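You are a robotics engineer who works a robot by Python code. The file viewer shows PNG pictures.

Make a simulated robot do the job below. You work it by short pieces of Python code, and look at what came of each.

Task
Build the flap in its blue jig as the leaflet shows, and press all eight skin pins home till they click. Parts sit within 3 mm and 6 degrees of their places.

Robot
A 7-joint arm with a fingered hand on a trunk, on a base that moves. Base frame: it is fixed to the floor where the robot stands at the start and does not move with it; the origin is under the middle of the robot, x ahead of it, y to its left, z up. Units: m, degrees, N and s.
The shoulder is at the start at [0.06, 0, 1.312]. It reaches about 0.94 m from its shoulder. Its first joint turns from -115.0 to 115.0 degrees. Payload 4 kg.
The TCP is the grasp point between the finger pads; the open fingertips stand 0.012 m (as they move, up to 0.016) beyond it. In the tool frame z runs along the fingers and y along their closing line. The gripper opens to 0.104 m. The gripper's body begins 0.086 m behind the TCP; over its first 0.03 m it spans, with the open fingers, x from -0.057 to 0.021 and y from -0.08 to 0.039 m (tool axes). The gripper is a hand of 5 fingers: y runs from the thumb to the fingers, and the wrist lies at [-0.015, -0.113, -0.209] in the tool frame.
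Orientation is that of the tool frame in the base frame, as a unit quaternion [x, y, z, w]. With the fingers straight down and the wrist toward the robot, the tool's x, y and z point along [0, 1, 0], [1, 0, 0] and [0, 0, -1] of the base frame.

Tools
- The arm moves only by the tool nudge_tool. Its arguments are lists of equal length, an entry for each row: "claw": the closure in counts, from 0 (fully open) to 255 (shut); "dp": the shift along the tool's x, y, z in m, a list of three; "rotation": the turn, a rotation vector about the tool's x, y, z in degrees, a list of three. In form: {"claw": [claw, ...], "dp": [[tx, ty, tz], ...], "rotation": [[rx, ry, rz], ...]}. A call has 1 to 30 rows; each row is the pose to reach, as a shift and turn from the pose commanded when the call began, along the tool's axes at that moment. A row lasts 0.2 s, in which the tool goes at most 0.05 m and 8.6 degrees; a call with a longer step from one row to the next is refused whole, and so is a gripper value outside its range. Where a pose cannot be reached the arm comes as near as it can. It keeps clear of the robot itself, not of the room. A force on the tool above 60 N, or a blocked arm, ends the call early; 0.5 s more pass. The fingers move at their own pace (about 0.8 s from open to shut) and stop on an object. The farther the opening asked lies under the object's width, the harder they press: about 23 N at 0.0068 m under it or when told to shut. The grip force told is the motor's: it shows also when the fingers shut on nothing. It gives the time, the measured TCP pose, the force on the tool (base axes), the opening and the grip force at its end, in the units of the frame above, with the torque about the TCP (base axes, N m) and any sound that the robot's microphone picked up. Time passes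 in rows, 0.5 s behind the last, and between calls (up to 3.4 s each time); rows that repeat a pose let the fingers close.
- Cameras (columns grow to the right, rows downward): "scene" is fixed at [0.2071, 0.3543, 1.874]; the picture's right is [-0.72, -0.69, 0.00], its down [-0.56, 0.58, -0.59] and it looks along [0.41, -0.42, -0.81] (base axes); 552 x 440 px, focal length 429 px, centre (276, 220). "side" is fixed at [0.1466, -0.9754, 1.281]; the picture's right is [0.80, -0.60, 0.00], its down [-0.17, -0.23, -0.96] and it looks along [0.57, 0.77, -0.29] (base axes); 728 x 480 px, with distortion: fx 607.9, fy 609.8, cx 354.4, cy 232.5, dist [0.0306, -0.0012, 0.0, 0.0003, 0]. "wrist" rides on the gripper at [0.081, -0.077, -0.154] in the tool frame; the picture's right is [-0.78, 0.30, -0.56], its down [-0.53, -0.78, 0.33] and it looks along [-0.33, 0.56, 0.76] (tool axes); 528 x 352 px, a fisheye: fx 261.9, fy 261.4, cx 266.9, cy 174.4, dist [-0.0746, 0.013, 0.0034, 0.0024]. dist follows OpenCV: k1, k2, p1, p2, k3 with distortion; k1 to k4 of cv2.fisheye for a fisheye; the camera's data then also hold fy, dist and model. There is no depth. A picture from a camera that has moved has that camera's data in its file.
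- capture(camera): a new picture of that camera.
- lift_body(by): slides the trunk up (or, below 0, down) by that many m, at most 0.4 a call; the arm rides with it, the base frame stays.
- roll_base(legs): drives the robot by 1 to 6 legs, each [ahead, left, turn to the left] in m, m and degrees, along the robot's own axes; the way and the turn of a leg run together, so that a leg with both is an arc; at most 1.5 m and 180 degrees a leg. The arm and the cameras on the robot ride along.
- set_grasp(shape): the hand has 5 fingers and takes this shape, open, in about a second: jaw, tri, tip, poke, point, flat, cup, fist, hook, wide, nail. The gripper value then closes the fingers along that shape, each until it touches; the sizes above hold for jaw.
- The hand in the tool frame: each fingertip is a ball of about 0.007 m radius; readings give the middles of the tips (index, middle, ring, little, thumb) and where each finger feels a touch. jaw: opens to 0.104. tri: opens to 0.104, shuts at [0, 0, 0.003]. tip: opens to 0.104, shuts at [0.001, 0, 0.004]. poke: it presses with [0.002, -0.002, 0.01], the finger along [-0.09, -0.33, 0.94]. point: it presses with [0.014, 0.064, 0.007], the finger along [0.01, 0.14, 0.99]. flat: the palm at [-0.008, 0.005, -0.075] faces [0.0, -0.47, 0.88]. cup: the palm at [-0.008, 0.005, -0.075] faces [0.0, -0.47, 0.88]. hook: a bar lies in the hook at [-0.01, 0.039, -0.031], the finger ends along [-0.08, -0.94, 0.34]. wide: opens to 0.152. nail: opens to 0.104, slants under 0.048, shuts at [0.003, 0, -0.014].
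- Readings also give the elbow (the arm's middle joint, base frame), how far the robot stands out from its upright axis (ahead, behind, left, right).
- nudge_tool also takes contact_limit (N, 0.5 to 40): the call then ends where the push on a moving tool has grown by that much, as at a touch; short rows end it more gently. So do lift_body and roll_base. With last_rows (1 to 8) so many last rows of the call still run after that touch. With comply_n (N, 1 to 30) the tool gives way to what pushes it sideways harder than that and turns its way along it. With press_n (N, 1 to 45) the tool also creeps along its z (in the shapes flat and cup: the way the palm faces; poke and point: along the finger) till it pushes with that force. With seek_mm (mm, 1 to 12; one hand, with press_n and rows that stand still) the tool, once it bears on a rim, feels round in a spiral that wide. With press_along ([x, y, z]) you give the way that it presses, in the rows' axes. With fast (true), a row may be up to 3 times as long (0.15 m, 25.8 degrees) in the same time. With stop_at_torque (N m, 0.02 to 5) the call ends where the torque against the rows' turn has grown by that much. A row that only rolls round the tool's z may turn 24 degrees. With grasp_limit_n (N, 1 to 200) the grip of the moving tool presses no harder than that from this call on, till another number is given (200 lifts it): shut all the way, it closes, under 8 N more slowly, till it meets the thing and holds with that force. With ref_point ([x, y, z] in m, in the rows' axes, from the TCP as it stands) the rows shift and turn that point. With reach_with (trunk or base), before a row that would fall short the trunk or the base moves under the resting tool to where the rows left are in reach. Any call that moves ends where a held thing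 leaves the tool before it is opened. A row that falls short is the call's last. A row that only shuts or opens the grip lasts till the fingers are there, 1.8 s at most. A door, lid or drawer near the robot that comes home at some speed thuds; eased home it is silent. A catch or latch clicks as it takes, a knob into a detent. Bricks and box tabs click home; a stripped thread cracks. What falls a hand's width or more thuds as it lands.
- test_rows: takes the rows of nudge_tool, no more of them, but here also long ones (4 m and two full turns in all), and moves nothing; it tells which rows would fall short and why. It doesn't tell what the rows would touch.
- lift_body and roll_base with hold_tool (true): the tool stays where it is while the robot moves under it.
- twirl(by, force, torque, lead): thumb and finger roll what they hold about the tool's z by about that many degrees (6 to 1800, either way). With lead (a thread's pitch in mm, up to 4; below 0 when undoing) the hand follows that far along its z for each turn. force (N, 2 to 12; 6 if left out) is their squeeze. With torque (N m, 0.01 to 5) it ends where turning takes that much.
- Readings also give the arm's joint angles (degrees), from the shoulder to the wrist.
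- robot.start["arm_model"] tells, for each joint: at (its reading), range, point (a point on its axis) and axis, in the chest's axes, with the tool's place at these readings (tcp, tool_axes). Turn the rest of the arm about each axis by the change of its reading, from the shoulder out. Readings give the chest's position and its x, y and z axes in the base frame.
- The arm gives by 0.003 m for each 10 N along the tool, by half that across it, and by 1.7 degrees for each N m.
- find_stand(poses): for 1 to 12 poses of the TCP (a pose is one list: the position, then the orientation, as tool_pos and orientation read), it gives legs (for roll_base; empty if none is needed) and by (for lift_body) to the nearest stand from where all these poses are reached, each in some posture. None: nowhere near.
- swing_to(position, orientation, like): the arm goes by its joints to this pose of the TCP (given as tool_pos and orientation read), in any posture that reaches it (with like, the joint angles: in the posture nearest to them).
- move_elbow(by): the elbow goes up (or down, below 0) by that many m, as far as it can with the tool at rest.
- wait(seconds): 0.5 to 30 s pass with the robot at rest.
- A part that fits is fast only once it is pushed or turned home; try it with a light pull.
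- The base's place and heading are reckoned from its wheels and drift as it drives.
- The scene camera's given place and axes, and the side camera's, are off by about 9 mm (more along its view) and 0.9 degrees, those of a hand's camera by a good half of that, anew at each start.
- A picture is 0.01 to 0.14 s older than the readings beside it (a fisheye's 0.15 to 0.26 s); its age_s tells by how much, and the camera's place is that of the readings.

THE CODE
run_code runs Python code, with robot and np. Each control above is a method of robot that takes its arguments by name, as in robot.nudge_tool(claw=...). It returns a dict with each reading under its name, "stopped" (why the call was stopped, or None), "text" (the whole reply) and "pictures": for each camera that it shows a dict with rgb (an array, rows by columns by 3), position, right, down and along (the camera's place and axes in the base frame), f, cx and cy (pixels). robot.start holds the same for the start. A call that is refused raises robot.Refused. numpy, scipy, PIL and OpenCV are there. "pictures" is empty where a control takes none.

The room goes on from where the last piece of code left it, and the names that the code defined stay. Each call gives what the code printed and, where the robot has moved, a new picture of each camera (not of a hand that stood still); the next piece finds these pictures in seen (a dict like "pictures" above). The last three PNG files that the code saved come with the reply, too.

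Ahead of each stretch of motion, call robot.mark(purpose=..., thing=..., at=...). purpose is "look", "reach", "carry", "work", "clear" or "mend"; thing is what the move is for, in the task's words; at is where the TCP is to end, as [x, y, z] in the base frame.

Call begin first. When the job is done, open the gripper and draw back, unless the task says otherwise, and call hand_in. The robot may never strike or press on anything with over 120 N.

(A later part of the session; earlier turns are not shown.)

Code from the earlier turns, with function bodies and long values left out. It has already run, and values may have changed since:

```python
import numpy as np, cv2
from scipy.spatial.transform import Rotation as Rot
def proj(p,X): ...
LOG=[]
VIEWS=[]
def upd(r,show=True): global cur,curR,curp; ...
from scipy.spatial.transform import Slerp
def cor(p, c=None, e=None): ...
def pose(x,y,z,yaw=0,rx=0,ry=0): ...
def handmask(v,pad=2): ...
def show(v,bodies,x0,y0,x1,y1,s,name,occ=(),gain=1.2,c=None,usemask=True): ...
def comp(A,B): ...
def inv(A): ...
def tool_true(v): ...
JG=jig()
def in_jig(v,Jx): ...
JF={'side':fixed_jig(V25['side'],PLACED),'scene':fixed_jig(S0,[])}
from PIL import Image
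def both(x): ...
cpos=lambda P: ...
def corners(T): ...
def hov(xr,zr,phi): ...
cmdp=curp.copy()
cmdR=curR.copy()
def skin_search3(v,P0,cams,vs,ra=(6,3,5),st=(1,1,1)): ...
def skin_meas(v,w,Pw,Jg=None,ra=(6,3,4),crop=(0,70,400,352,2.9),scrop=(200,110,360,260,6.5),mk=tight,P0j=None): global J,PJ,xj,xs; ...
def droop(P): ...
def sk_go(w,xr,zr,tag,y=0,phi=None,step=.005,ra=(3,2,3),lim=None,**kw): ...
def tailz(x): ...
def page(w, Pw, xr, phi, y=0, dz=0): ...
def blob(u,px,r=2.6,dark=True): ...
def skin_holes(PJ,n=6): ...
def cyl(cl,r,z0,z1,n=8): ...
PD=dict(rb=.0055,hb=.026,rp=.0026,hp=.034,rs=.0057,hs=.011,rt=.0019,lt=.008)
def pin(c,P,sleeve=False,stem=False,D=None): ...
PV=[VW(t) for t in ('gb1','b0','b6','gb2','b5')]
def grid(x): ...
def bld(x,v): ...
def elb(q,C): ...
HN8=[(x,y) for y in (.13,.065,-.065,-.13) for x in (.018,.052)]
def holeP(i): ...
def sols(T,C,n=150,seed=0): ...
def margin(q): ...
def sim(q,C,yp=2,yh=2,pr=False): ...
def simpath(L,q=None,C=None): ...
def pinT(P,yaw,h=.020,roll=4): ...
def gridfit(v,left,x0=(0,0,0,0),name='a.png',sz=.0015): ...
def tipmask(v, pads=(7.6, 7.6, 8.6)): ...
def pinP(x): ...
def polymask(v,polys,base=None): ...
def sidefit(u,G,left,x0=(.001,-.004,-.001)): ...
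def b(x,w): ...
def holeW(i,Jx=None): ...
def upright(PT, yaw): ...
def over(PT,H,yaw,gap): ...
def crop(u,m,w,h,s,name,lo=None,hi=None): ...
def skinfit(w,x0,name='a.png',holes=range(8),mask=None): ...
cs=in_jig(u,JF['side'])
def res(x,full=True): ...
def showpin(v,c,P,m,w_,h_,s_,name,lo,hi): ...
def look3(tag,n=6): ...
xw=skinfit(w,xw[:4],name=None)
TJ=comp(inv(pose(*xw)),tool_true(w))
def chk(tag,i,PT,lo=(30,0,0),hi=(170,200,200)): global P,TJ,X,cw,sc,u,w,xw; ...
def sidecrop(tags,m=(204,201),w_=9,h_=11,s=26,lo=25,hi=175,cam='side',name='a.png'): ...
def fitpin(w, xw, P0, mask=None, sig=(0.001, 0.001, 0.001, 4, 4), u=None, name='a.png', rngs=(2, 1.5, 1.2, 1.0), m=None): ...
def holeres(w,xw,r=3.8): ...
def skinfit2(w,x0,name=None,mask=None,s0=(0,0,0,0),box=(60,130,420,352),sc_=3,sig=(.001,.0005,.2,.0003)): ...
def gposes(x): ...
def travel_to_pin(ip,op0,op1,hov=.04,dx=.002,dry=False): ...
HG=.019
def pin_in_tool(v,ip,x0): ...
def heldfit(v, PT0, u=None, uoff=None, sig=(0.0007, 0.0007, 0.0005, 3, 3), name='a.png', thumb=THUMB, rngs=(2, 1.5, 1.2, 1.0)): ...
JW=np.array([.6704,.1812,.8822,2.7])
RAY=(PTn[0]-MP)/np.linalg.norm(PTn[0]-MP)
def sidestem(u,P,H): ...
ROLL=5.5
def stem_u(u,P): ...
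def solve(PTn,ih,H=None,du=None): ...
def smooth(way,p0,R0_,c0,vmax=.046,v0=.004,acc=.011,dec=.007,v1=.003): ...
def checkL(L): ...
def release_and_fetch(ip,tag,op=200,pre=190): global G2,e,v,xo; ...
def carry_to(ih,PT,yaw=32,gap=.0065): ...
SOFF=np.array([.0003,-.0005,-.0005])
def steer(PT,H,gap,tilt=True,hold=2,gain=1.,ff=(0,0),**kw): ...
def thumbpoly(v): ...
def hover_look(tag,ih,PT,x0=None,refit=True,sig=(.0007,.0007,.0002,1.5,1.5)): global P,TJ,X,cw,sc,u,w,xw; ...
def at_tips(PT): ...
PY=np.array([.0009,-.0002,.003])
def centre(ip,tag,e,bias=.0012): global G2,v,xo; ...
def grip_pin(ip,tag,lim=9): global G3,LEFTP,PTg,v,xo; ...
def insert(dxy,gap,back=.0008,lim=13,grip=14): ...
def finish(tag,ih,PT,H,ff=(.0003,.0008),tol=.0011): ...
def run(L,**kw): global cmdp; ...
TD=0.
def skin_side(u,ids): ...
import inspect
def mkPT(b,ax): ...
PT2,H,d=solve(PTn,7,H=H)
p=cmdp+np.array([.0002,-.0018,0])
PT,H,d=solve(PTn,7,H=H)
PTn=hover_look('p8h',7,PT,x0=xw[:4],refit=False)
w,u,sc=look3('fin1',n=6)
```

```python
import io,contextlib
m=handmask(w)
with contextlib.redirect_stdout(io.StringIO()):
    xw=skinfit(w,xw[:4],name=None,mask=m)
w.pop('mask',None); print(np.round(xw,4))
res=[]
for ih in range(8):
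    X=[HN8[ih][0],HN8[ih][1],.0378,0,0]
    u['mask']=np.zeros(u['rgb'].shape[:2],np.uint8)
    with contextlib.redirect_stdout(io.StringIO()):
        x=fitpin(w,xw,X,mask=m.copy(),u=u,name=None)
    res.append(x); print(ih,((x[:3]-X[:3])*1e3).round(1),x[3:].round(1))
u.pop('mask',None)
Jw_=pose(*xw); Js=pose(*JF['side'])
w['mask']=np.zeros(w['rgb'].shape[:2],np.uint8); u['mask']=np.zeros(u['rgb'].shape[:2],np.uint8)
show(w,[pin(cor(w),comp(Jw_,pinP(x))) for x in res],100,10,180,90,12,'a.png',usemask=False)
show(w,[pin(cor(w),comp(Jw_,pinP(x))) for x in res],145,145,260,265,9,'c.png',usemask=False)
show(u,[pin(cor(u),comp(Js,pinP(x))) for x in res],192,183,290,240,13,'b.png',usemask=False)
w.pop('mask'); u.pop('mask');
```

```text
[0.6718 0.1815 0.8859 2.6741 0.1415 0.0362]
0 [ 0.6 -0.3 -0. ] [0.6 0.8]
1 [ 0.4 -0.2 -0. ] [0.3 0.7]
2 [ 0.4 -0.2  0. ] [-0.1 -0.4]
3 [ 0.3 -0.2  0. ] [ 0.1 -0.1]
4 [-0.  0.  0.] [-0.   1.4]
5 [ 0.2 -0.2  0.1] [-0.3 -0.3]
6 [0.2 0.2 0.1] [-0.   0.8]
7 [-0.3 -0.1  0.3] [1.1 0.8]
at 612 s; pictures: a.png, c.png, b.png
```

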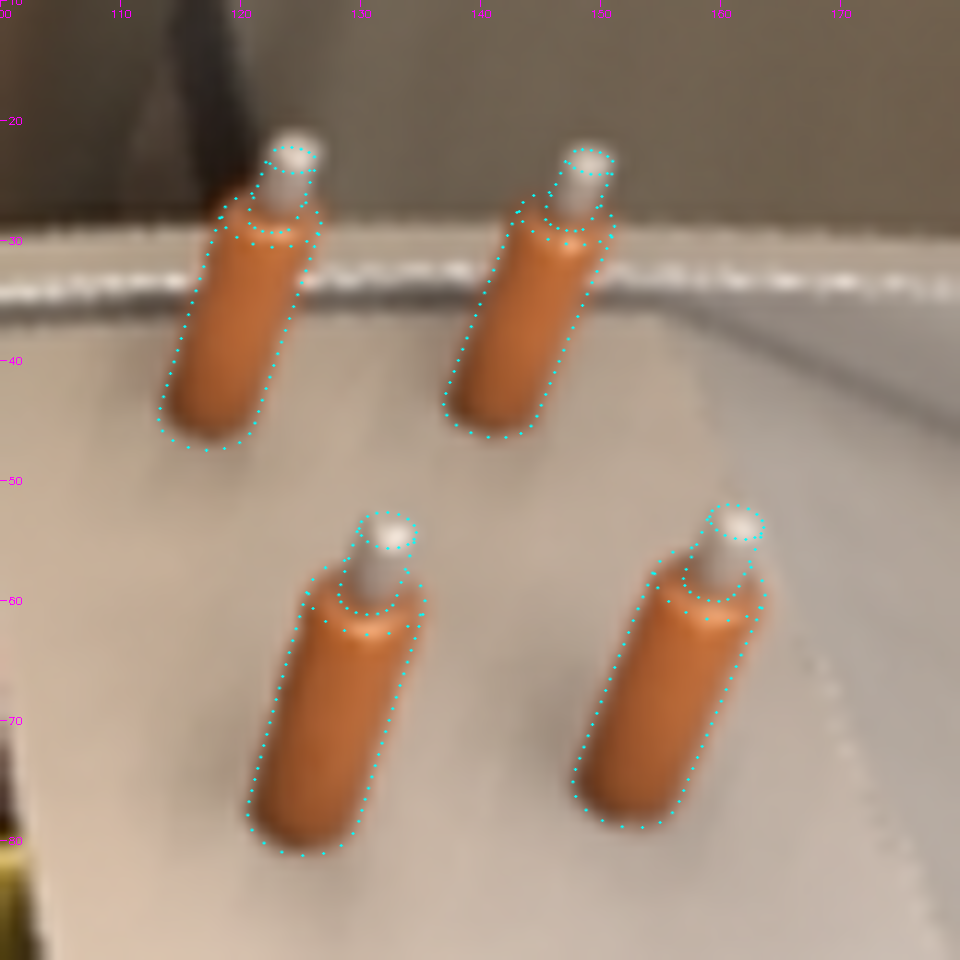

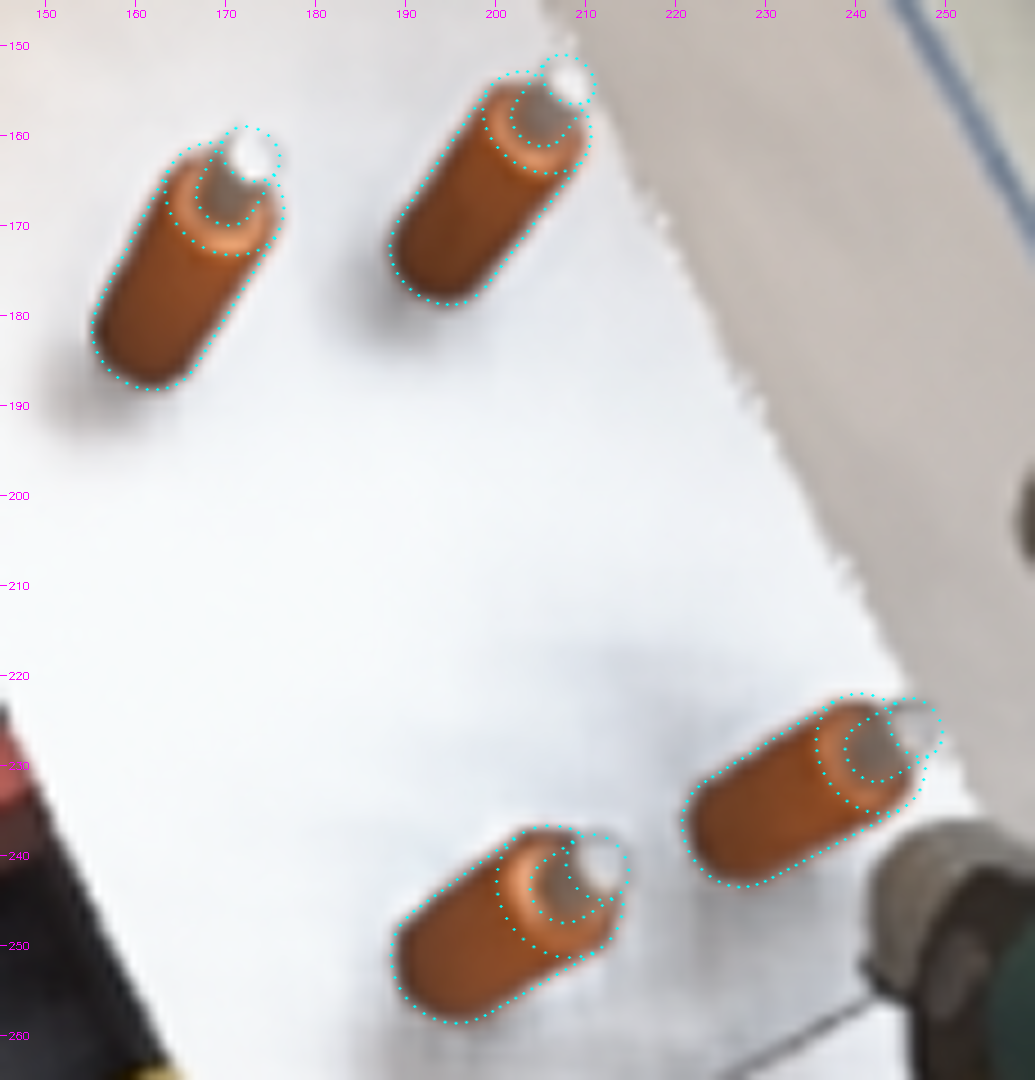

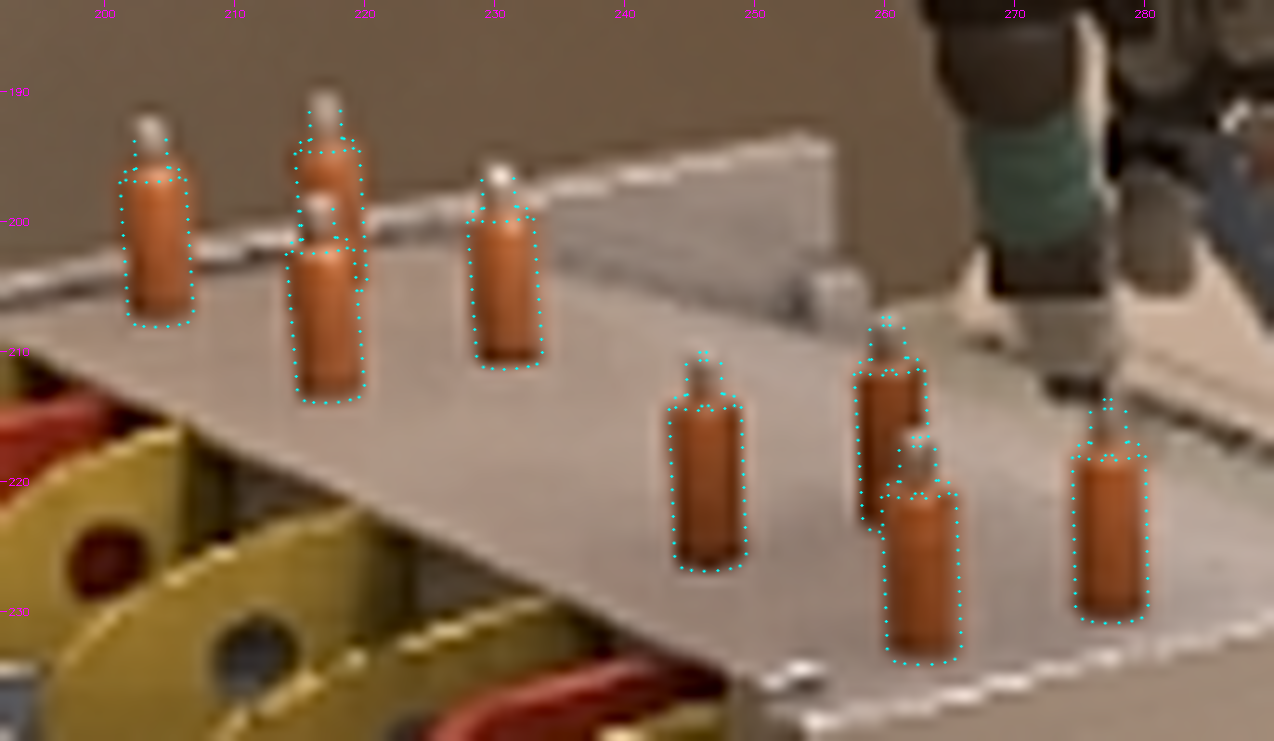

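```python
print(PD)
for ih in (0,1,2):
  for z0,rx in ((0,0),(.0012,0),(.0005,-3)):
    X=[HN8[ih][0],HN8[ih][1],.0378+z0,rx,0]
    u['mask']=np.zeros(u['rgb'].shape[:2],np.uint8)
    with contextlib.redirect_stdout(io.StringIO()) as f:
        x=fitpin(w,xw,X,mask=m.copy(),u=None,name=None,sig=(.0005,.0005,.003,6,6))
    print(ih,((x[:3]-[X[0],X[1],.0378])*1e3).round(1),x[3:].round(1),f.getvalue().split('\n')[0])
u.pop('mask',None)
Image.fromarray(u['rgb']).crop((195,185,240,220)).resize((1170,910),Image.BICUBIC).save('b.png')
```

```text
{'rb': 0.0056, 'hb': 0.0262, 'rp': 0.0027, 'hp': 0.0336, 'rs': 0.0059, 'hs': 0.0113, 'rt': 0.0019, 'lt': 0.011}
0 [ 0.3 -0.1 -0.3] [0.5 1.4] n, mad: [(21, 0.13)]
0 [ 0.4 -0.1  0.8] [0.6 1.5] n, mad: [(22, 0.13)]
0 [ 0.4 -0.1  0.1] [-2.1  2.4] n, mad: [(24, 0.14)]
1 [ 0.3 -0.1 -0.2] [0.3 1.2] n, mad: [(22, 0.16)]
1 [ 0.3 -0.1  1. ] [0.4 1.2] n, mad: [(22, 0.15)]
1 [ 0.3 -0.1  0.3] [-2.1  2.2] n, mad: [(22, 0.16)]
2 [ 0.3 -0.1  0. ] [ 0.2 -0.1] n, mad: [(24, 0.09)]
2 [ 0.3 -0.1  1.3] [-0.2 -0.3] n, mad: [(26, 0.07)]
2 [ 0.3 -0.1  0.6] [-2.8  0.7] n, mad: [(28, 0.09)]
at 612 s; pictures: b.png
```

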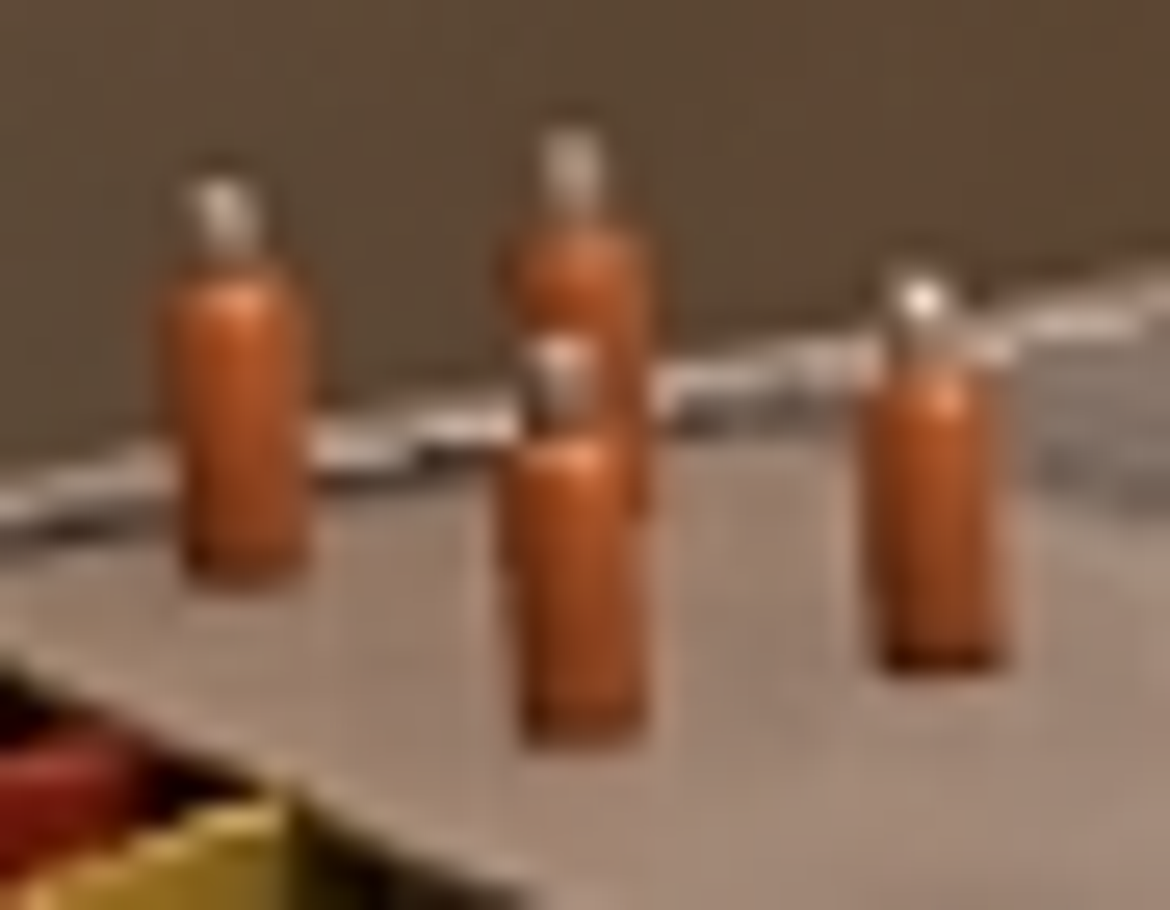

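```python
from scipy.ndimage import map_coordinates
def prof(v,c,x,hs):
    P=pinP(x); U=proj(c,np.array([P[0]+P[1][:,2]*h for h in hs])); im=v['rgb'].astype(float)
    ch=[map_coordinates(im[...,k],[U[:,1],U[:,0]],order=1) for k in range(3)]
    return np.array(ch).T
cw=in_jig(w,xw); hs=np.arange(-.012,.048,.0002)
import matplotlib; matplotlib.use('Agg')
```

```text
Traceback (most recent call last):
  File "code319", line 7, in <module>
    import matplotlib; matplotlib.use('Agg')
    ^^^^^^^^^^^^^^^^^
ModuleNotFoundError: No module named 'matplotlib'
at 612 s; pictures: none, as the robot has not moved
```

```python
def ends(v,c,x):
    p=prof(v,c,x,hs); s=(p[:,0]-p[:,2])/(p.sum(1)+30); i0=np.searchsorted(hs,.012); lv=np.median(s[i0-20:i0+20])
    lo=i0
    bg=np.median(s[:12]); th=(lv+bg)/2
    while lo>0 and s[lo]>th: lo-=1
    hi=i0; bg=s[np.searchsorted(hs,.0315)]; th=(lv+bg)/2
    while hi<len(hs)-1 and s[hi]>th: hi+=1
    g=p.sum(1); j=np.searchsorted(hs,.028); k=j+np.argmax(g[j:j+55])
    return round(hs[lo]*1e3,1),round(hs[hi]*1e3,1),round(hs[k]*1e3,1)
for ih in range(8):
    x=res[ih].copy(); x[2]=.0378; x[3:]=0
    print(ih,'wrist',ends(w,cw,x),'side',ends(u,cs,x))
```

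```text
0 wrist (np.float64(-1.4), np.float64(27.4), np.float64(34.0)) side (np.float64(1.0), np.float64(26.0), np.float64(36.0))
1 wrist (np.float64(-2.0), np.float64(26.0), np.float64(34.0)) side (np.float64(12.0), np.float64(29.2), np.float64(33.2))
2 wrist (np.float64(-3.2), np.float64(25.8), np.float64(33.8)) side (np.float64(0.2), np.float64(24.6), np.float64(34.4))
3 wrist (np.float64(-3.0), np.float64(25.4), np.float64(32.8)) side (np.float64(0.2), np.float64(25.8), np.float64(33.6))
4 wrist (np.float64(-7.2), np.float64(24.4), np.float64(34.0)) side (np.float64(-0.2), np.float64(25.6), np.float64(36.2))
5 wrist (np.float64(-6.2), np.float64(24.2), np.float64(33.4)) side (np.float64(12.0), np.float64(28.6), np.float64(34.8))
6 wrist (np.float64(-8.6), np.float64(23.6), np.float64(34.4)) side (np.float64(0.8), np.float64(25.2), np.float64(35.4))
7 wrist (np.float64(-7.0), np.float64(23.2), np.float64(34.0)) side (np.float64(0.4), np.float64(25.2), np.float64(33.4))
at 612 s; pictures: none, as the robot has not moved
```

```python
for x in LOG:
    if 442<x['clock']<462:
        hd=[l for l in x['text'].split('\n') if 'heard' in l]
        print(round(x['clock'],1),np.round(x['tool_pos'],4).tolist(),'F',x['force'],'T',x['torque'],'open',x['opening'],'g',x['grip_force'],[i for i,t in enumerate(x['touch']) if t is not None and not isinstance(t,str)],hd,(x['stopped'] or '')[:50])
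print([(round(x['clock']),[l for l in x['text'].split('\n') if 'heard' in l]) for x in LOG if 'heard' in x['text']])
```

```text
442.9 [0.6686, 0.3134, 0.9424] F [1.2, 0.2, 0.0] T [0.01, -0.04, 0.04] open 0.0001 g 8.8 [1] [] stopped in row 4: the force on the tool changed by
443.8 [0.669, 0.3142, 0.9403] F [0.1, 0.2, 4.9] T [-0.01, -0.02, -0.01] open 0.0001 g 9.0 [0, 1] [] 
444.7 [0.6695, 0.3142, 0.9394] F [-0.9, -0.3, 5.7] T [0.0, -0.06, -0.02] open 0.0001 g 9.0 [0, 1] [] 
446.1 [0.6674, 0.3152, 0.9306] F [-0.2, 0.2, 2.1] T [-0.07, 0.01, -0.01] open 0.0001 g 9.2 [0, 1] ['heard: snap'] 
Traceback (most recent call last):
  File "code321", line 4, in <module>
    print(round(x['clock'],1),np.round(x['tool_pos'],4).tolist(),'F',x['force'],'T',x['torque'],'open',x['opening'],'g',x['grip_force'],[i for i,t in enumerate(x['touch']) if t is not None and not isinstance(t,str)],hd,(x['stopped'] or '')[:50])
                                                                                                                                                                ~^^^^^^^^^
KeyError: 'touch'
at 612 s; pictures: none, as the robot has not moved
```

```python
for x in LOG:
    if 446.5<x['clock']<462:
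        hd=[l for l in x['text'].split('\n') if 'heard' in l]
        print(round(x['clock'],1),np.round(x['tool_pos'],4).tolist(),'F',x['force'],'T',x['torque'],'open',x['opening'],'g',x['grip_force'],x['shape'],[i for i,t in enumerate(x.get('touch',[])) if t is not None and not isinstance(t,str)],hd,(x['stopped'] or '')[:50])
print([(round(x['clock']),[l for l in x['text'].split('\n') if 'heard' in l]) for x in LOG if 'heard' in x['text']])
```

```text
448.9 [0.667, 0.3143, 0.9343] F [0.6, -0.4, 0.2] T [0.02, -0.04, 0.02] open 0.0388 g 0.1 tri [] [] 
454.5 [0.681, -0.4517, 0.945] F [-0.3, -1.3, 0.5] T [0.01, 0.01, -0.03] open 0.0388 g 0.1 tri [] [] 
455.4 [0.681, -0.4518, 0.945] F [-0.5, -0.1, 0.3] T [-0.01, 0.02, -0.01] open 0.0937 g 0.0 tip [] [] 
460.0 [0.6818, -0.4512, 0.9021] F [0.4, -0.2, -0.3] T [0.01, 0.03, 0.01] open 0.0176 g 6.7 tip [0, 4] [] 
461.0 [0.6819, -0.4513, 0.9022] F [0.3, -0.1, -1.1] T [0.04, -0.03, -0.02] open 0.0142 g 14.5 tip [0, 4] [] 
[(446, ['heard: snap']), (473, ['heard: snap']), (497, ['heard: snap']), (525, ['heard: snap']), (544, ['heard: snap']), (566, ['heard: snap']), (586, ['heard: snap']), (610, ['heard: snap'])]
at 612 s; pictures: none, as the robot has not moved
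```

```python
ks=list(PV.keys()); print(len(ks)); print(ks[-110:]); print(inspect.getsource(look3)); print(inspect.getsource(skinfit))
```

```text
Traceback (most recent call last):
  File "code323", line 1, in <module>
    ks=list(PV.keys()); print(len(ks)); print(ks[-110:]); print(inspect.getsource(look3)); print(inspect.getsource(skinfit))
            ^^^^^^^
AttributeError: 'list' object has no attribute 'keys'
at 612 s; pictures: none, as the robot has not moved
```

```python
cand=[p for p in VIEWS if p.get('cam')=='wrist' and 'jig' in p and p['tag'][:2] in ('p2','p3','p4','p5')]
print([(p['tag'],np.round(p['tp'],3).tolist()) for p in cand])
tiles=[]
sel=[p for p in cand if p['tag'] in ('p2e','p3e','p4e','p5e')][:4]
for p in sel:
    c=in_jig(p,p['jig']); row=[]
    for ih in (0,1):
        x=res[ih].copy(); x[2]=.0378; x[3:]=0; x[:2]=np.array(HN8[ih][:2])+[.0003,-.0001]
        mm=proj(c,x[:3]+[0,0,.016])[0].astype(int); p['mask']=np.zeros(p['rgb'].shape[:2],np.uint8)
        im=show(p,[pin(cor(p),comp(pose(*p['jig']),pinP(x)))],mm[0]-24,mm[1]-24,mm[0]+24,mm[1]+24,8,None,usemask=False); p.pop('mask'); row.append(im)
    tiles.append(np.vstack(row))
Image.fromarray(np.hstack(tiles)).save('a.png')
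```

```text
[('p2e', [0.718, 0.312, 0.96]), ('p2f', [0.717, 0.313, 0.956]), ('p2g', [0.718, 0.314, 0.94]), ('p3e', [0.684, 0.248, 0.961]), ('p3f', [0.685, 0.244, 0.953]), ('p3g', [0.686, 0.246, 0.952]), ('p3h', [0.688, 0.247, 0.938]), ('p4e', [0.72, 0.249, 0.959]), ('p4f', [0.718, 0.249, 0.954]), ('p4g', [0.722, 0.25, 0.954]), ('p4h', [0.721, 0.248, 0.947]), ('p4i', [0.721, 0.248, 0.945]), ('p4j', [0.723, 0.247, 0.945]), ('p4k', [0.723, 0.247, 0.945]), ('p4l', [0.722, 0.247, 0.942]), ('p4m', [0.721, 0.248, 0.937]), ('p5e', [0.692, 0.117, 0.96]), ('p5f0', [0.692, 0.117, 0.956]), ('p5h', [0.693, 0.117, 0.939])]
at 612 s; pictures: a.png
```

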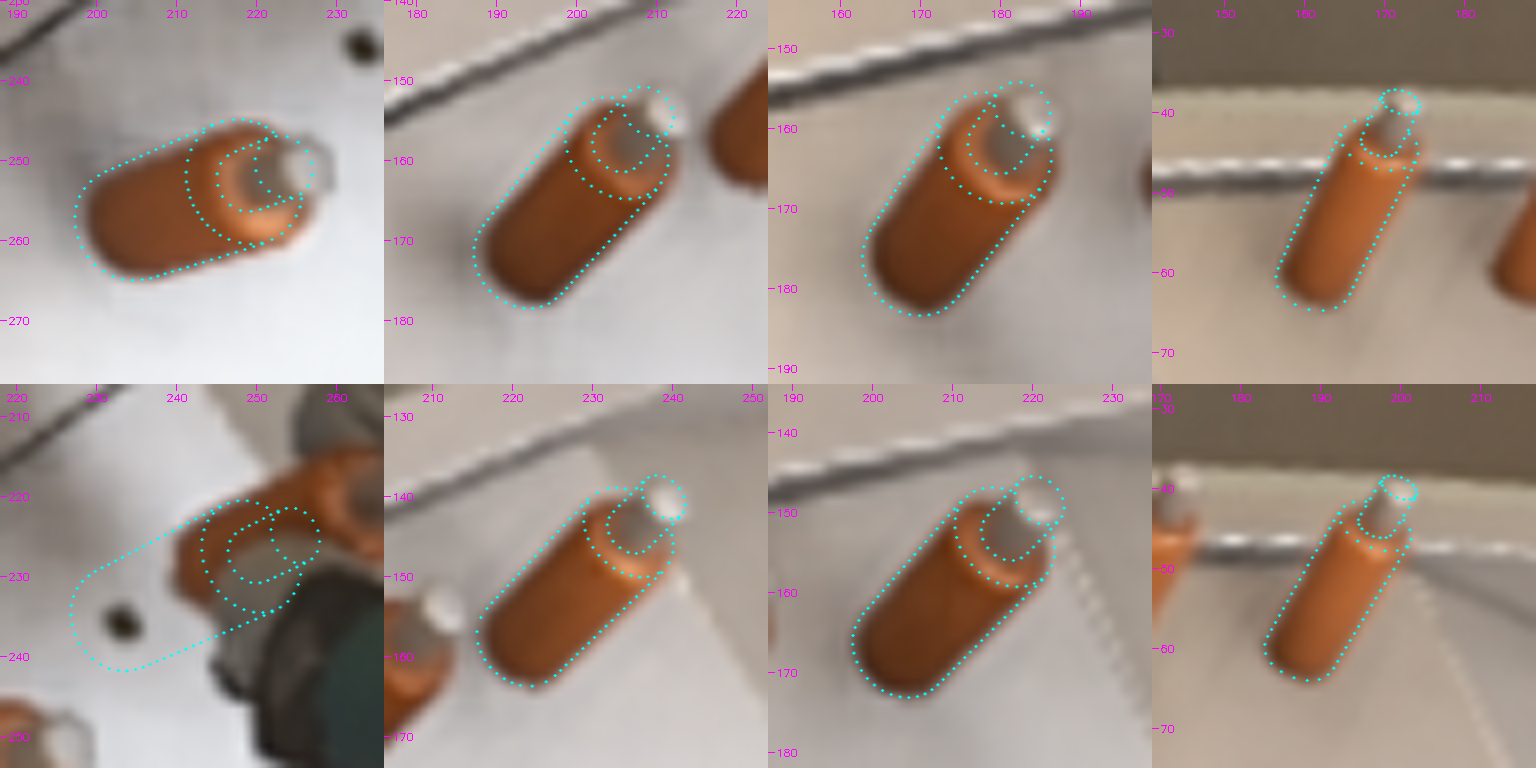

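```python
L=[(i,p.get('tag'),p.get('cam'),np.round(p['tp'],4).tolist()) for i,p in enumerate(VIEWS) if str(p.get('tag','')).startswith('p1')]
print([l for l in L if l[2]=='wrist'])
```

```text
[(268, 'p1a', 'wrist', [0.6798, -0.4132, 0.9416]), (271, 'p1b', 'wrist', [0.6764, -0.4159, 0.9006]), (273, 'p1c', 'wrist', [0.6799, -0.4145, 0.9017]), (275, 'p1d', 'wrist', [0.6794, -0.4157, 0.9553]), (277, 'p1e', 'wrist', [0.677, 0.3062, 0.957]), (279, 'p1f', 'wrist', [0.677, 0.3062, 0.957]), (282, 'p1g', 'wrist', [0.6818, 0.3011, 0.9544]), (285, 'p1h', 'wrist', [0.6799, 0.3015, 0.9472]), (288, 'p1i', 'wrist', [0.6822, 0.3004, 0.9433]), (291, 'p1j', 'wrist', [0.6809, 0.3007, 0.95]), (294, 'p1k', 'wrist', [0.6688, 0.3138, 0.951]), (297, 'p1l', 'wrist', [0.6686, 0.3136, 0.9479]), (300, 'p1m', 'wrist', [0.6686, 0.3134, 0.9424]), (303, 'p1n', 'wrist', [0.669, 0.3142, 0.9403]), (306, 'p1o', 'wrist', [0.6695, 0.3142, 0.9394]), (309, 'p1p', 'wrist', [0.6674, 0.3152, 0.9306]), (312, 'p1q', 'wrist', [0.667, 0.3143, 0.9343])]
at 612 s; pictures: none, as the robot has not moved
```

```python
def sideof(tag): return [p for p in VIEWS if p.get('tag')==tag and p.get('cam')=='side'][-1]
tags=['p1o','p1p','p1q','p2e','p3e','fin1']
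ims=[np.array(Image.fromarray(sideof(t)['rgb']).crop((194,184,216,214)).resize((264,360),Image.BICUBIC)) for t in tags]
ims=[np.clip(i*1.4,0,255).astype(np.uint8) for i in ims]
for i in ims:
    for yy in (192,196,208): cv2.line(i,(0,int((yy-184)*12)),(264,int((yy-184)*12)),(0,255,255),1)
Image.fromarray(np.hstack(ims)).save('a.png')
ims=[np.array(Image.fromarray(VIEWS[k]['rgb']).crop((200,170,300,260)).resize((500,450),Image.BICUBIC)) for k in (306,309,312)]
Image.fromarray(np.clip(np.hstack(ims)*1.3,0,255).astype(np.uint8)).save('b.png')
```

```text
at 612 s; pictures: a.png, b.png
```

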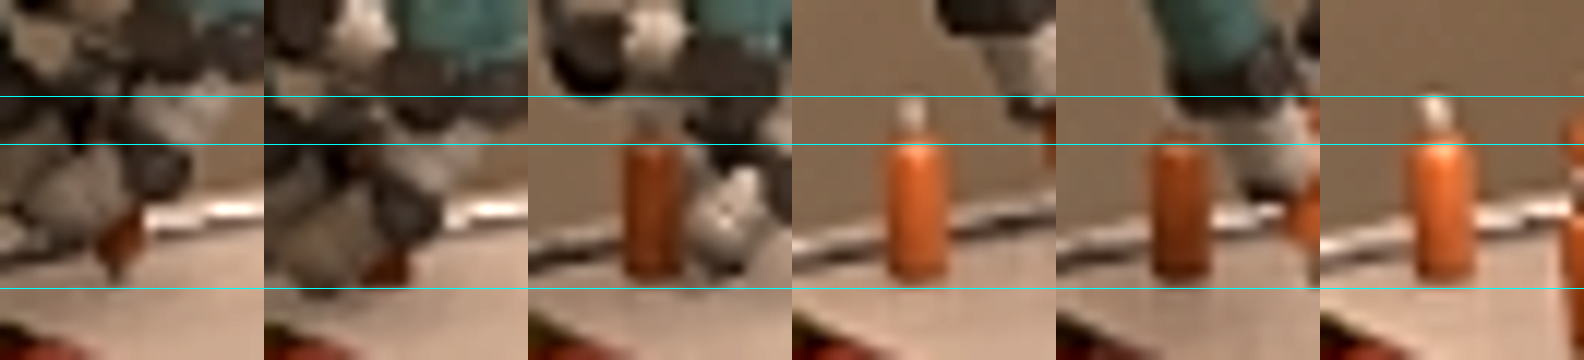

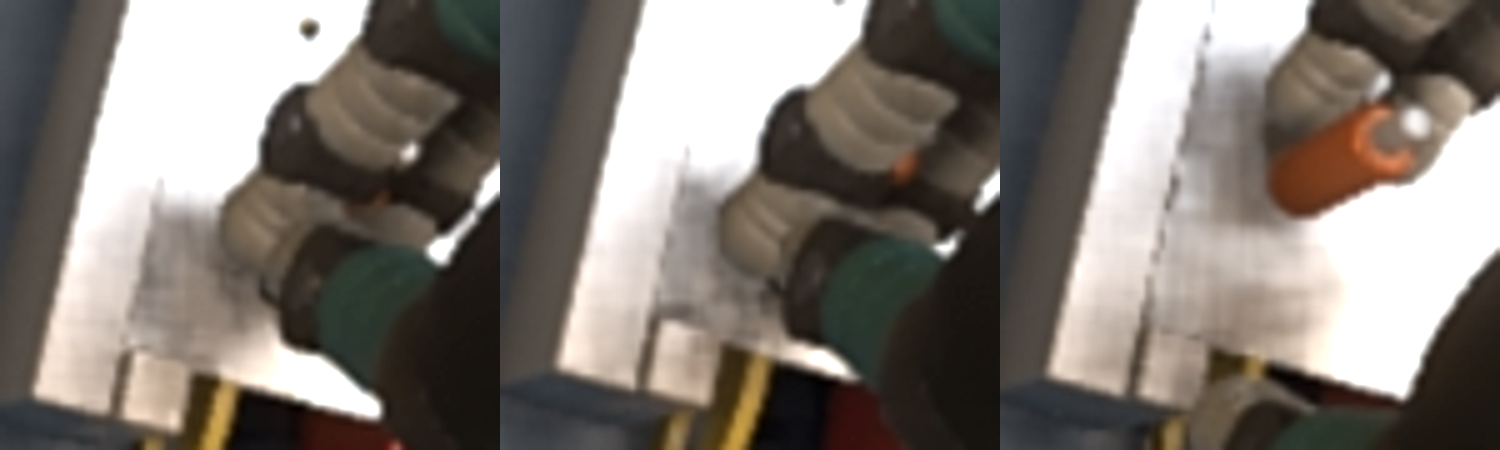

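```python
def pm(p,x0,x1,y0,y1):
    im=p['rgb'].astype(float); s=(im[...,0]-im[...,2])/(im.sum(2)+30); s=s[y0:y1,x0:x1]
    return s
out=[]
for p in VIEWS[312:]:
    if p.get('cam')!='side': continue
    s=pm(p,198,211,192,212); 
    def cx(r0,r1):
        a=s[r0:r1].mean(0); bg=np.linspace(a[:2].mean(),a[-2:].mean(),len(a)); a=np.clip(a-bg,0,None); return (a*np.arange(len(a))).sum()/a.sum()+198, a.max()
    t,mt=cx(5,8); b,mb=cx(12,15)
    col=s[:,5:8].mean(1); lv=col[9:13].mean(); bg=col[-3:].mean(); bot=192+13-.5+((col[13:]-bg)/(lv-bg)).clip(0,1)[:5].sum()
    if mt>.1 and mb>.1: out.append((p['tag'],round(t,2),round(b,2),round(t-b,2),round(bot,2)))
for o in out: print(*o)
```

```text
p1q 203.79 203.76 0.02 206.74
p2a 203.83 203.81 0.02 206.89
p2b 203.82 203.83 -0.01 206.87
p2c 203.82 203.81 0.01 206.86
p2d 203.79 203.82 -0.04 206.87
p2e 203.81 203.84 -0.03 206.81
p2f 203.77 203.85 -0.08 206.81
p2g 203.8 203.78 0.02 206.86
p3b 203.79 203.83 -0.05 206.83
p3c 203.79 203.83 -0.04 206.79
p3b2 203.77 203.84 -0.06 206.8
p3c 203.79 203.86 -0.07 206.83
p3e 203.65 203.82 -0.17 206.73
p3f 203.67 203.87 -0.19 206.73
p3g 203.71 203.84 -0.13 206.71
p3h 203.24 203.87 -0.62 206.83
p4b 203.71 203.78 -0.08 206.82
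p4b2 203.68 203.81 -0.13 206.81
p4c 203.71 203.81 -0.09 206.8
p4e 203.65 203.8 -0.15 206.81
p4f 203.67 203.82 -0.16 206.81
p4g 203.66 203.83 -0.17 206.84
p4h 203.64 203.81 -0.16 206.8
p4i 203.62 203.82 -0.2 206.82
p4j 203.65 203.8 -0.15 206.84
p4k 203.62 203.8 -0.18 206.8
p4l 203.61 203.8 -0.2 206.83
p4m 203.59 203.81 -0.22 206.83
p5b 203.64 203.77 -0.13 206.82
p5c 203.65 203.78 -0.12 206.83
p5e 203.64 203.81 -0.17 206.81
p5f0 203.64 203.77 -0.13 206.79
p5h 203.58 203.74 -0.17 206.75
p6b 203.55 203.74 -0.19 206.79
p6c 203.56 203.75 -0.19 206.84
p6b2 203.57 203.77 -0.2 206.82
p6c 203.53 203.77 -0.23 206.83
p6e 203.56 203.76 -0.2 206.83
p6f0 203.58 203.76 -0.17 206.84
p6h 203.56 203.76 -0.2 206.82
p7b 203.53 203.75 -0.21 206.84
p7c 203.55 203.73 -0.18 206.82
p7e 203.54 203.75 -0.21 206.81
p7f0 203.53 203.74 -0.21 206.81
p7f1 203.53 203.75 -0.21 206.79
p7h 203.5 203.73 -0.23 206.85
p8b 203.52 203.73 -0.21 206.81
p8b0 203.51 203.76 -0.26 206.83
p8b1 203.5 203.73 -0.23 206.83
p8c 203.49 203.71 -0.22 206.83
p8d 203.51 203.73 -0.22 206.83
p8d 203.5 203.71 -0.2 206.84
p8d 203.48 203.72 -0.24 206.8
p8e 203.5 203.72 -0.22 206.84
p8f0 203.5 203.73 -0.22 206.81
p8f1 203.5 203.74 -0.24 206.78
p8h 203.5 203.73 -0.23 206.81
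p8g 203.49 203.73 -0.24 206.8
p8g 203.5 203.74 -0.24 206.86
p8h 203.5 203.73 -0.23 206.85
fin1 203.48 203.71 -0.22 206.82
at 612 s; pictures: none, as the robot has not moved
```

```python
def track(xc,yb,start):
    out=[]
    for p in VIEWS[312:]:
        if p.get('cam')!='side' or (p['tag'][:2]<start and p['tag']!='fin1') or p['tag'][2] not in 'bcdn': continue
        s=pm(p,xc-6,xc+7,yb-15,yb+5)
        def cx(r0,r1):
            a=s[r0:r1].mean(0); bg=np.linspace(a[:2].mean(),a[-2:].mean(),len(a)); a=np.clip(a-bg,0,None); return (a*np.arange(len(a))).sum()/a.sum()+xc-6, a.max()
        t,mt=cx(5,8); b,mb=cx(12,15)
        out.append('%s %.2f %.2f'%(p['tag'],t,b))
    print(' | '.join(out))
track(231,211,'p5'); track(246,226,'p6'); track(204,207,'p5')
```

```text
p5b 230.27 230.62 | p5c 230.26 230.64 | p6b 230.20 230.57 | p6c 230.21 230.57 | p6b2 230.22 230.58 | p6c 230.21 230.55 | p7b 230.22 230.57 | p7c 230.21 230.57 | p8b 230.17 230.55 | p8b0 230.18 230.53 | p8b1 230.20 230.53 | p8c 230.19 230.55 | p8d 230.18 230.54 | p8d 230.19 230.56 | p8d 230.18 230.55 | fin1 230.18 230.52
p6b 245.92 246.07 | p6c 245.93 246.07 | p6b2 245.94 246.07 | p6c 245.93 246.06 | p7b 245.85 246.01 | p7c 245.86 246.02 | p8b 245.79 245.99 | p8b0 245.77 245.98 | p8b1 245.80 245.97 | p8c 245.79 245.98 | p8d 245.79 245.98 | p8d 245.78 245.97 | p8d 245.79 245.97 | fin1 245.84 246.04
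p5b 203.64 203.77 | p5c 203.65 203.78 | p6b 203.55 203.74 | p6c 203.56 203.75 | p6b2 203.57 203.77 | p6c 203.53 203.77 | p7b 203.53 203.75 | p7c 203.55 203.73 | p8b 203.52 203.73 | p8b0 203.51 203.76 | p8b1 203.50 203.73 | p8c 203.49 203.71 | p8d 203.51 203.73 | p8d 203.50 203.71 | p8d 203.48 203.72 | fin1 203.48 203.71
at 612 s; pictures: none, as the robot has not moved
```

```python
print((np.array(cur['fingertips'])*1e3).round(1)); print(HG,ROLL,SOFF,TD,RAY)
p=sideof('p8h'); Image.fromarray(np.clip(p['rgb']*1.6,0,255).astype(np.uint8)).crop((245,165,320,240)).resize((975,975),Image.BICUBIC).save('a.png')
p=sideof('p7c'); Image.fromarray(np.clip(p['rgb']*1.6,0,255).astype(np.uint8)).crop((390,295,490,400)).resize((1000,1050),Image.BICUBIC).save('b.png')
```

```text
[[  0.   18.8   4.7]
 [ -7.3  -4.6 -47. ]
 [-25.5  -6.7 -55.2]
 [-35.9  -8.6 -61.8]
 [  0.9 -19.3   2.9]]
0.019 5.5 [ 0.0003 -0.0005 -0.0005] 0.0 [-0.3869  0.3643  0.8471]
at 612 s; pictures: a.png, b.png
```

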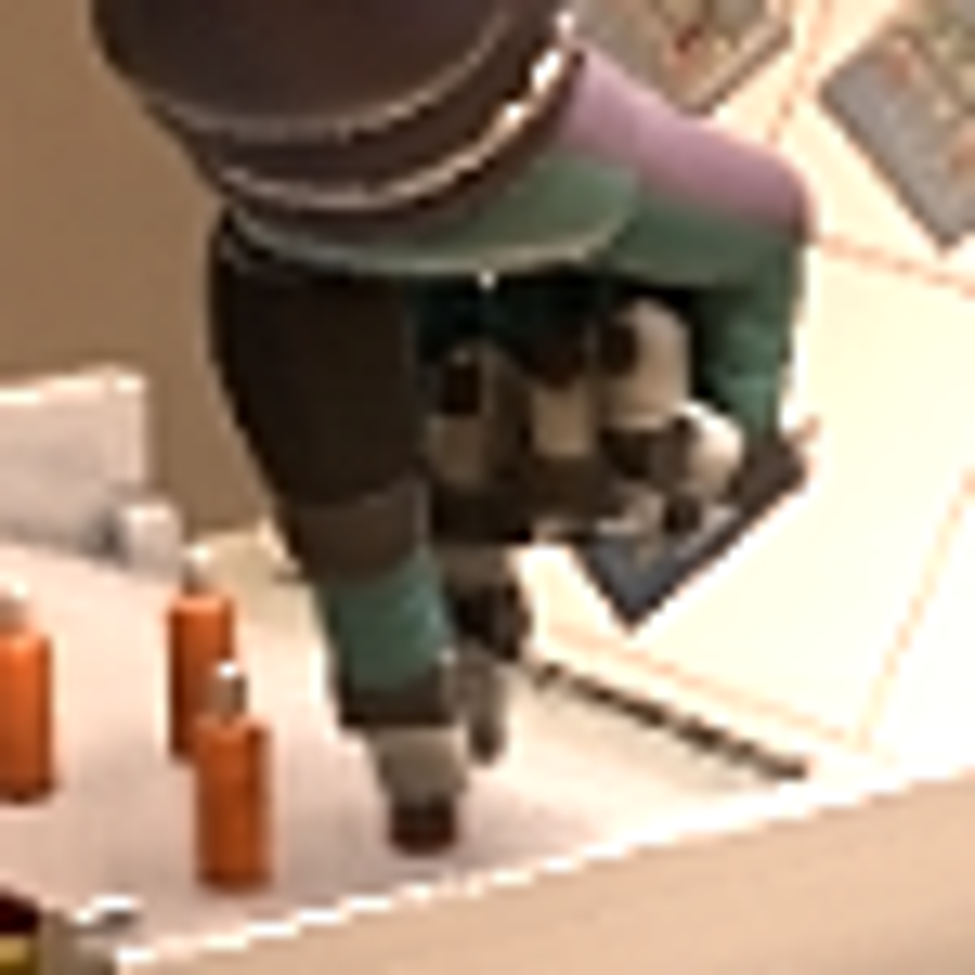

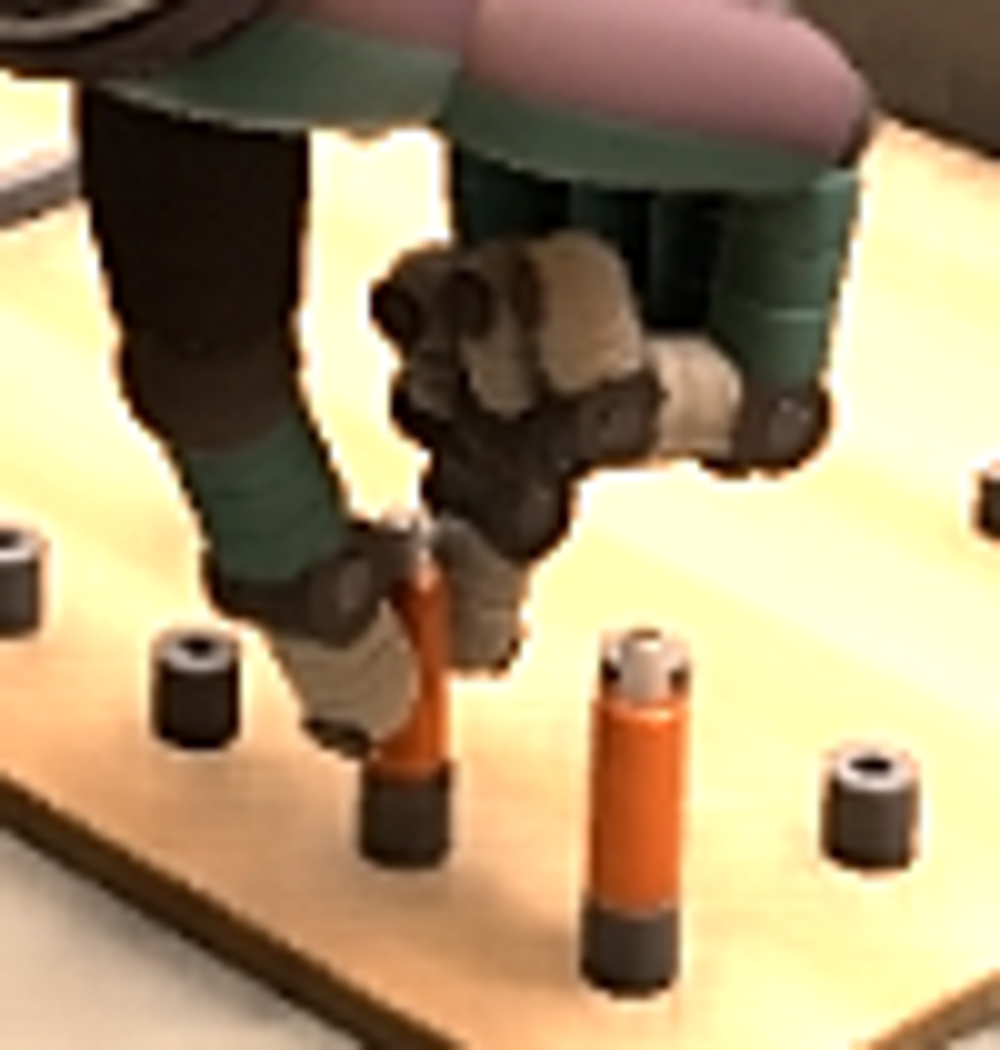

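```python
pj=[p for p in VIEWS if p.get('tag')=='p2f' and p.get('cam')=='wrist'][-1]['jig']; print(np.round(pj,4),np.round(JW,4),PY)
Pw=comp(pose(*pj[:4]),pose(HN8[0][0]+.0006,HN8[0][1],.0385))[0]; print(Pw)
T=pinT(Pw,50,h=HG,roll=ROLL); print(T[0])
pz=cmdp.copy(); sl=Slerp([0,1],Rot.from_matrix([cmdR,T[1]]))
way=[(pz+[-.006,.03,.02],sl(.1).as_matrix(),195),(np.r_[T[0][0]+.004,T[0][1]-.05,.998],sl(.9).as_matrix(),192),(T[0]+[0,-.005,.045],T[1],192),(T[0]+[0,0,.028],T[1],192),(T[0],T[1],192)]
L=smooth(way,pz,cmdR,200,v0=.008); L+=[L[-1]]*3; checkL(L)
print(np.array([l[0] for l in L]).round(3).tolist())
print([ (np.round(np.array(b).reshape(-1,3).max(0),4).tolist()) for b in JG[:4]] if not isinstance(JG[0],(dict,tuple)) else type(JG[0]))
```

```text
[0.6714 0.182  0.8813 2.829  0.1638 0.0537] [0.6704 0.1812 0.8822 2.7   ] [ 0.0009 -0.0002  0.003 ]
[0.6836 0.3128 0.9198]
[0.6842 0.3121 0.9418]
16 q end [-37.  51. -12.  64.  45.  30. -50.   0.] min|q6| 30.0 err 0.0 margin 57.0
[[0.73, 0.056, 0.978], [0.728, 0.069, 0.989], [0.723, 0.093, 0.994], [0.715, 0.129, 0.996], [0.705, 0.169, 0.997], [0.697, 0.208, 0.998], [0.69, 0.247, 0.998], [0.686, 0.281, 0.996], [0.684, 0.306, 0.988], [0.684, 0.312, 0.968], [0.684, 0.312, 0.953], [0.684, 0.312, 0.944], [0.684, 0.312, 0.942], [0.684, 0.312, 0.942], [0.684, 0.312, 0.942], [0.684, 0.312, 0.942]]
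Traceback (most recent call last):
  File "code331", line 8, in <module>
    print([ (np.round(np.array(b).reshape(-1,3).max(0),4).tolist()) for b in JG[:4]] if not isinstance(JG[0],(dict,tuple)) else type(JG[0]))
                      ~~~~~~~~~~~~~~~~~~~^^^^^^
ValueError: cannot reshape array of size 1 into shape (3)
at 612 s; pictures: none, as the robot has not moved
```

```python
way=[(pz+[-.006,.03,.02],sl(.1).as_matrix(),195),(np.r_[T[0][0]+.004,T[0][1]-.05,.998],sl(.9).as_matrix(),192),(T[0]+[0,-.005,.042],T[1],192),(T[0]+[0,0,.027],T[1],192)]
L=smooth(way,pz,cmdR,200,v0=.008); L+=[L[-1]]*2; checkL(L)
robot.mark(purpose='reach',thing='skin pin',at=[float(a) for a in T[0]])
r=run(L)
def pinlook(tag,x0,fit=(0,1,2)):
    global w,u,sc,xw,cw,TJ,m
    w,u,sc=look3(tag,n=5); m=handmask(w)
    with contextlib.redirect_stdout(io.StringIO()):
        xw=skinfit(w,x0,name=None,mask=m)
    w.pop('mask',None); cw=in_jig(w,xw); TJ=comp(inv(pose(*xw)),tool_true(w)); print('jig',np.round(xw,4))
    B=[]
    for ih in fit:
        X=[HN8[ih][0]+.0003,HN8[ih][1]-.0001,.0378,0,0]; B.append(pin(cor(w),comp(pose(*xw),pinP(np.array(X)))))
    mm=proj(cw,np.array([HN8[0][0],HN8[0][1],.055]))[0].astype(int); w['mask']=m*0
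    show(w,B,mm[0]-45,mm[1]-40,mm[0]+55,mm[1]+40,11,'a.png',usemask=False); w.pop('mask')
    c=np.array([HN8[0][0]+.0008,HN8[0][1],.0385+HG]); e=(c-TJ[0])@TJ[1]; print('pin in tool',(e*1e3).round(1)); return e
e=pinlook('k1',pj[:4])
```

```text
14 q end [-38.  50. -14.  63.  43.  33. -47.   0.] min|q6| 33.0 err 0.0 margin 57.0
t 614.4 pos [0.6857 0.3116 0.9675] pos-cmd mm [ 1.5 -0.5 -1.3] rot-cmd [-0.13  0.34 -0.02] F [-0.5, 0.4, 0.0] T [-0.04, 0.01, 0.0] open 0.024 grip 0.0 q [-38.1, 50.1, -14.5, 62.6, 43.9, 33.4, -46.9] stopped None
   > mean force: [0.03, -0.04, -0.03]
   > joints allow a turn about the tool's z of: [100.0, -60.0]
jig [0.6702 0.1816 0.8827 2.7641 0.0847 0.312 ]
pin in tool [ 2.  -4.  27.4]
at 614 s; pictures: scene, wrist, side, a.png
```

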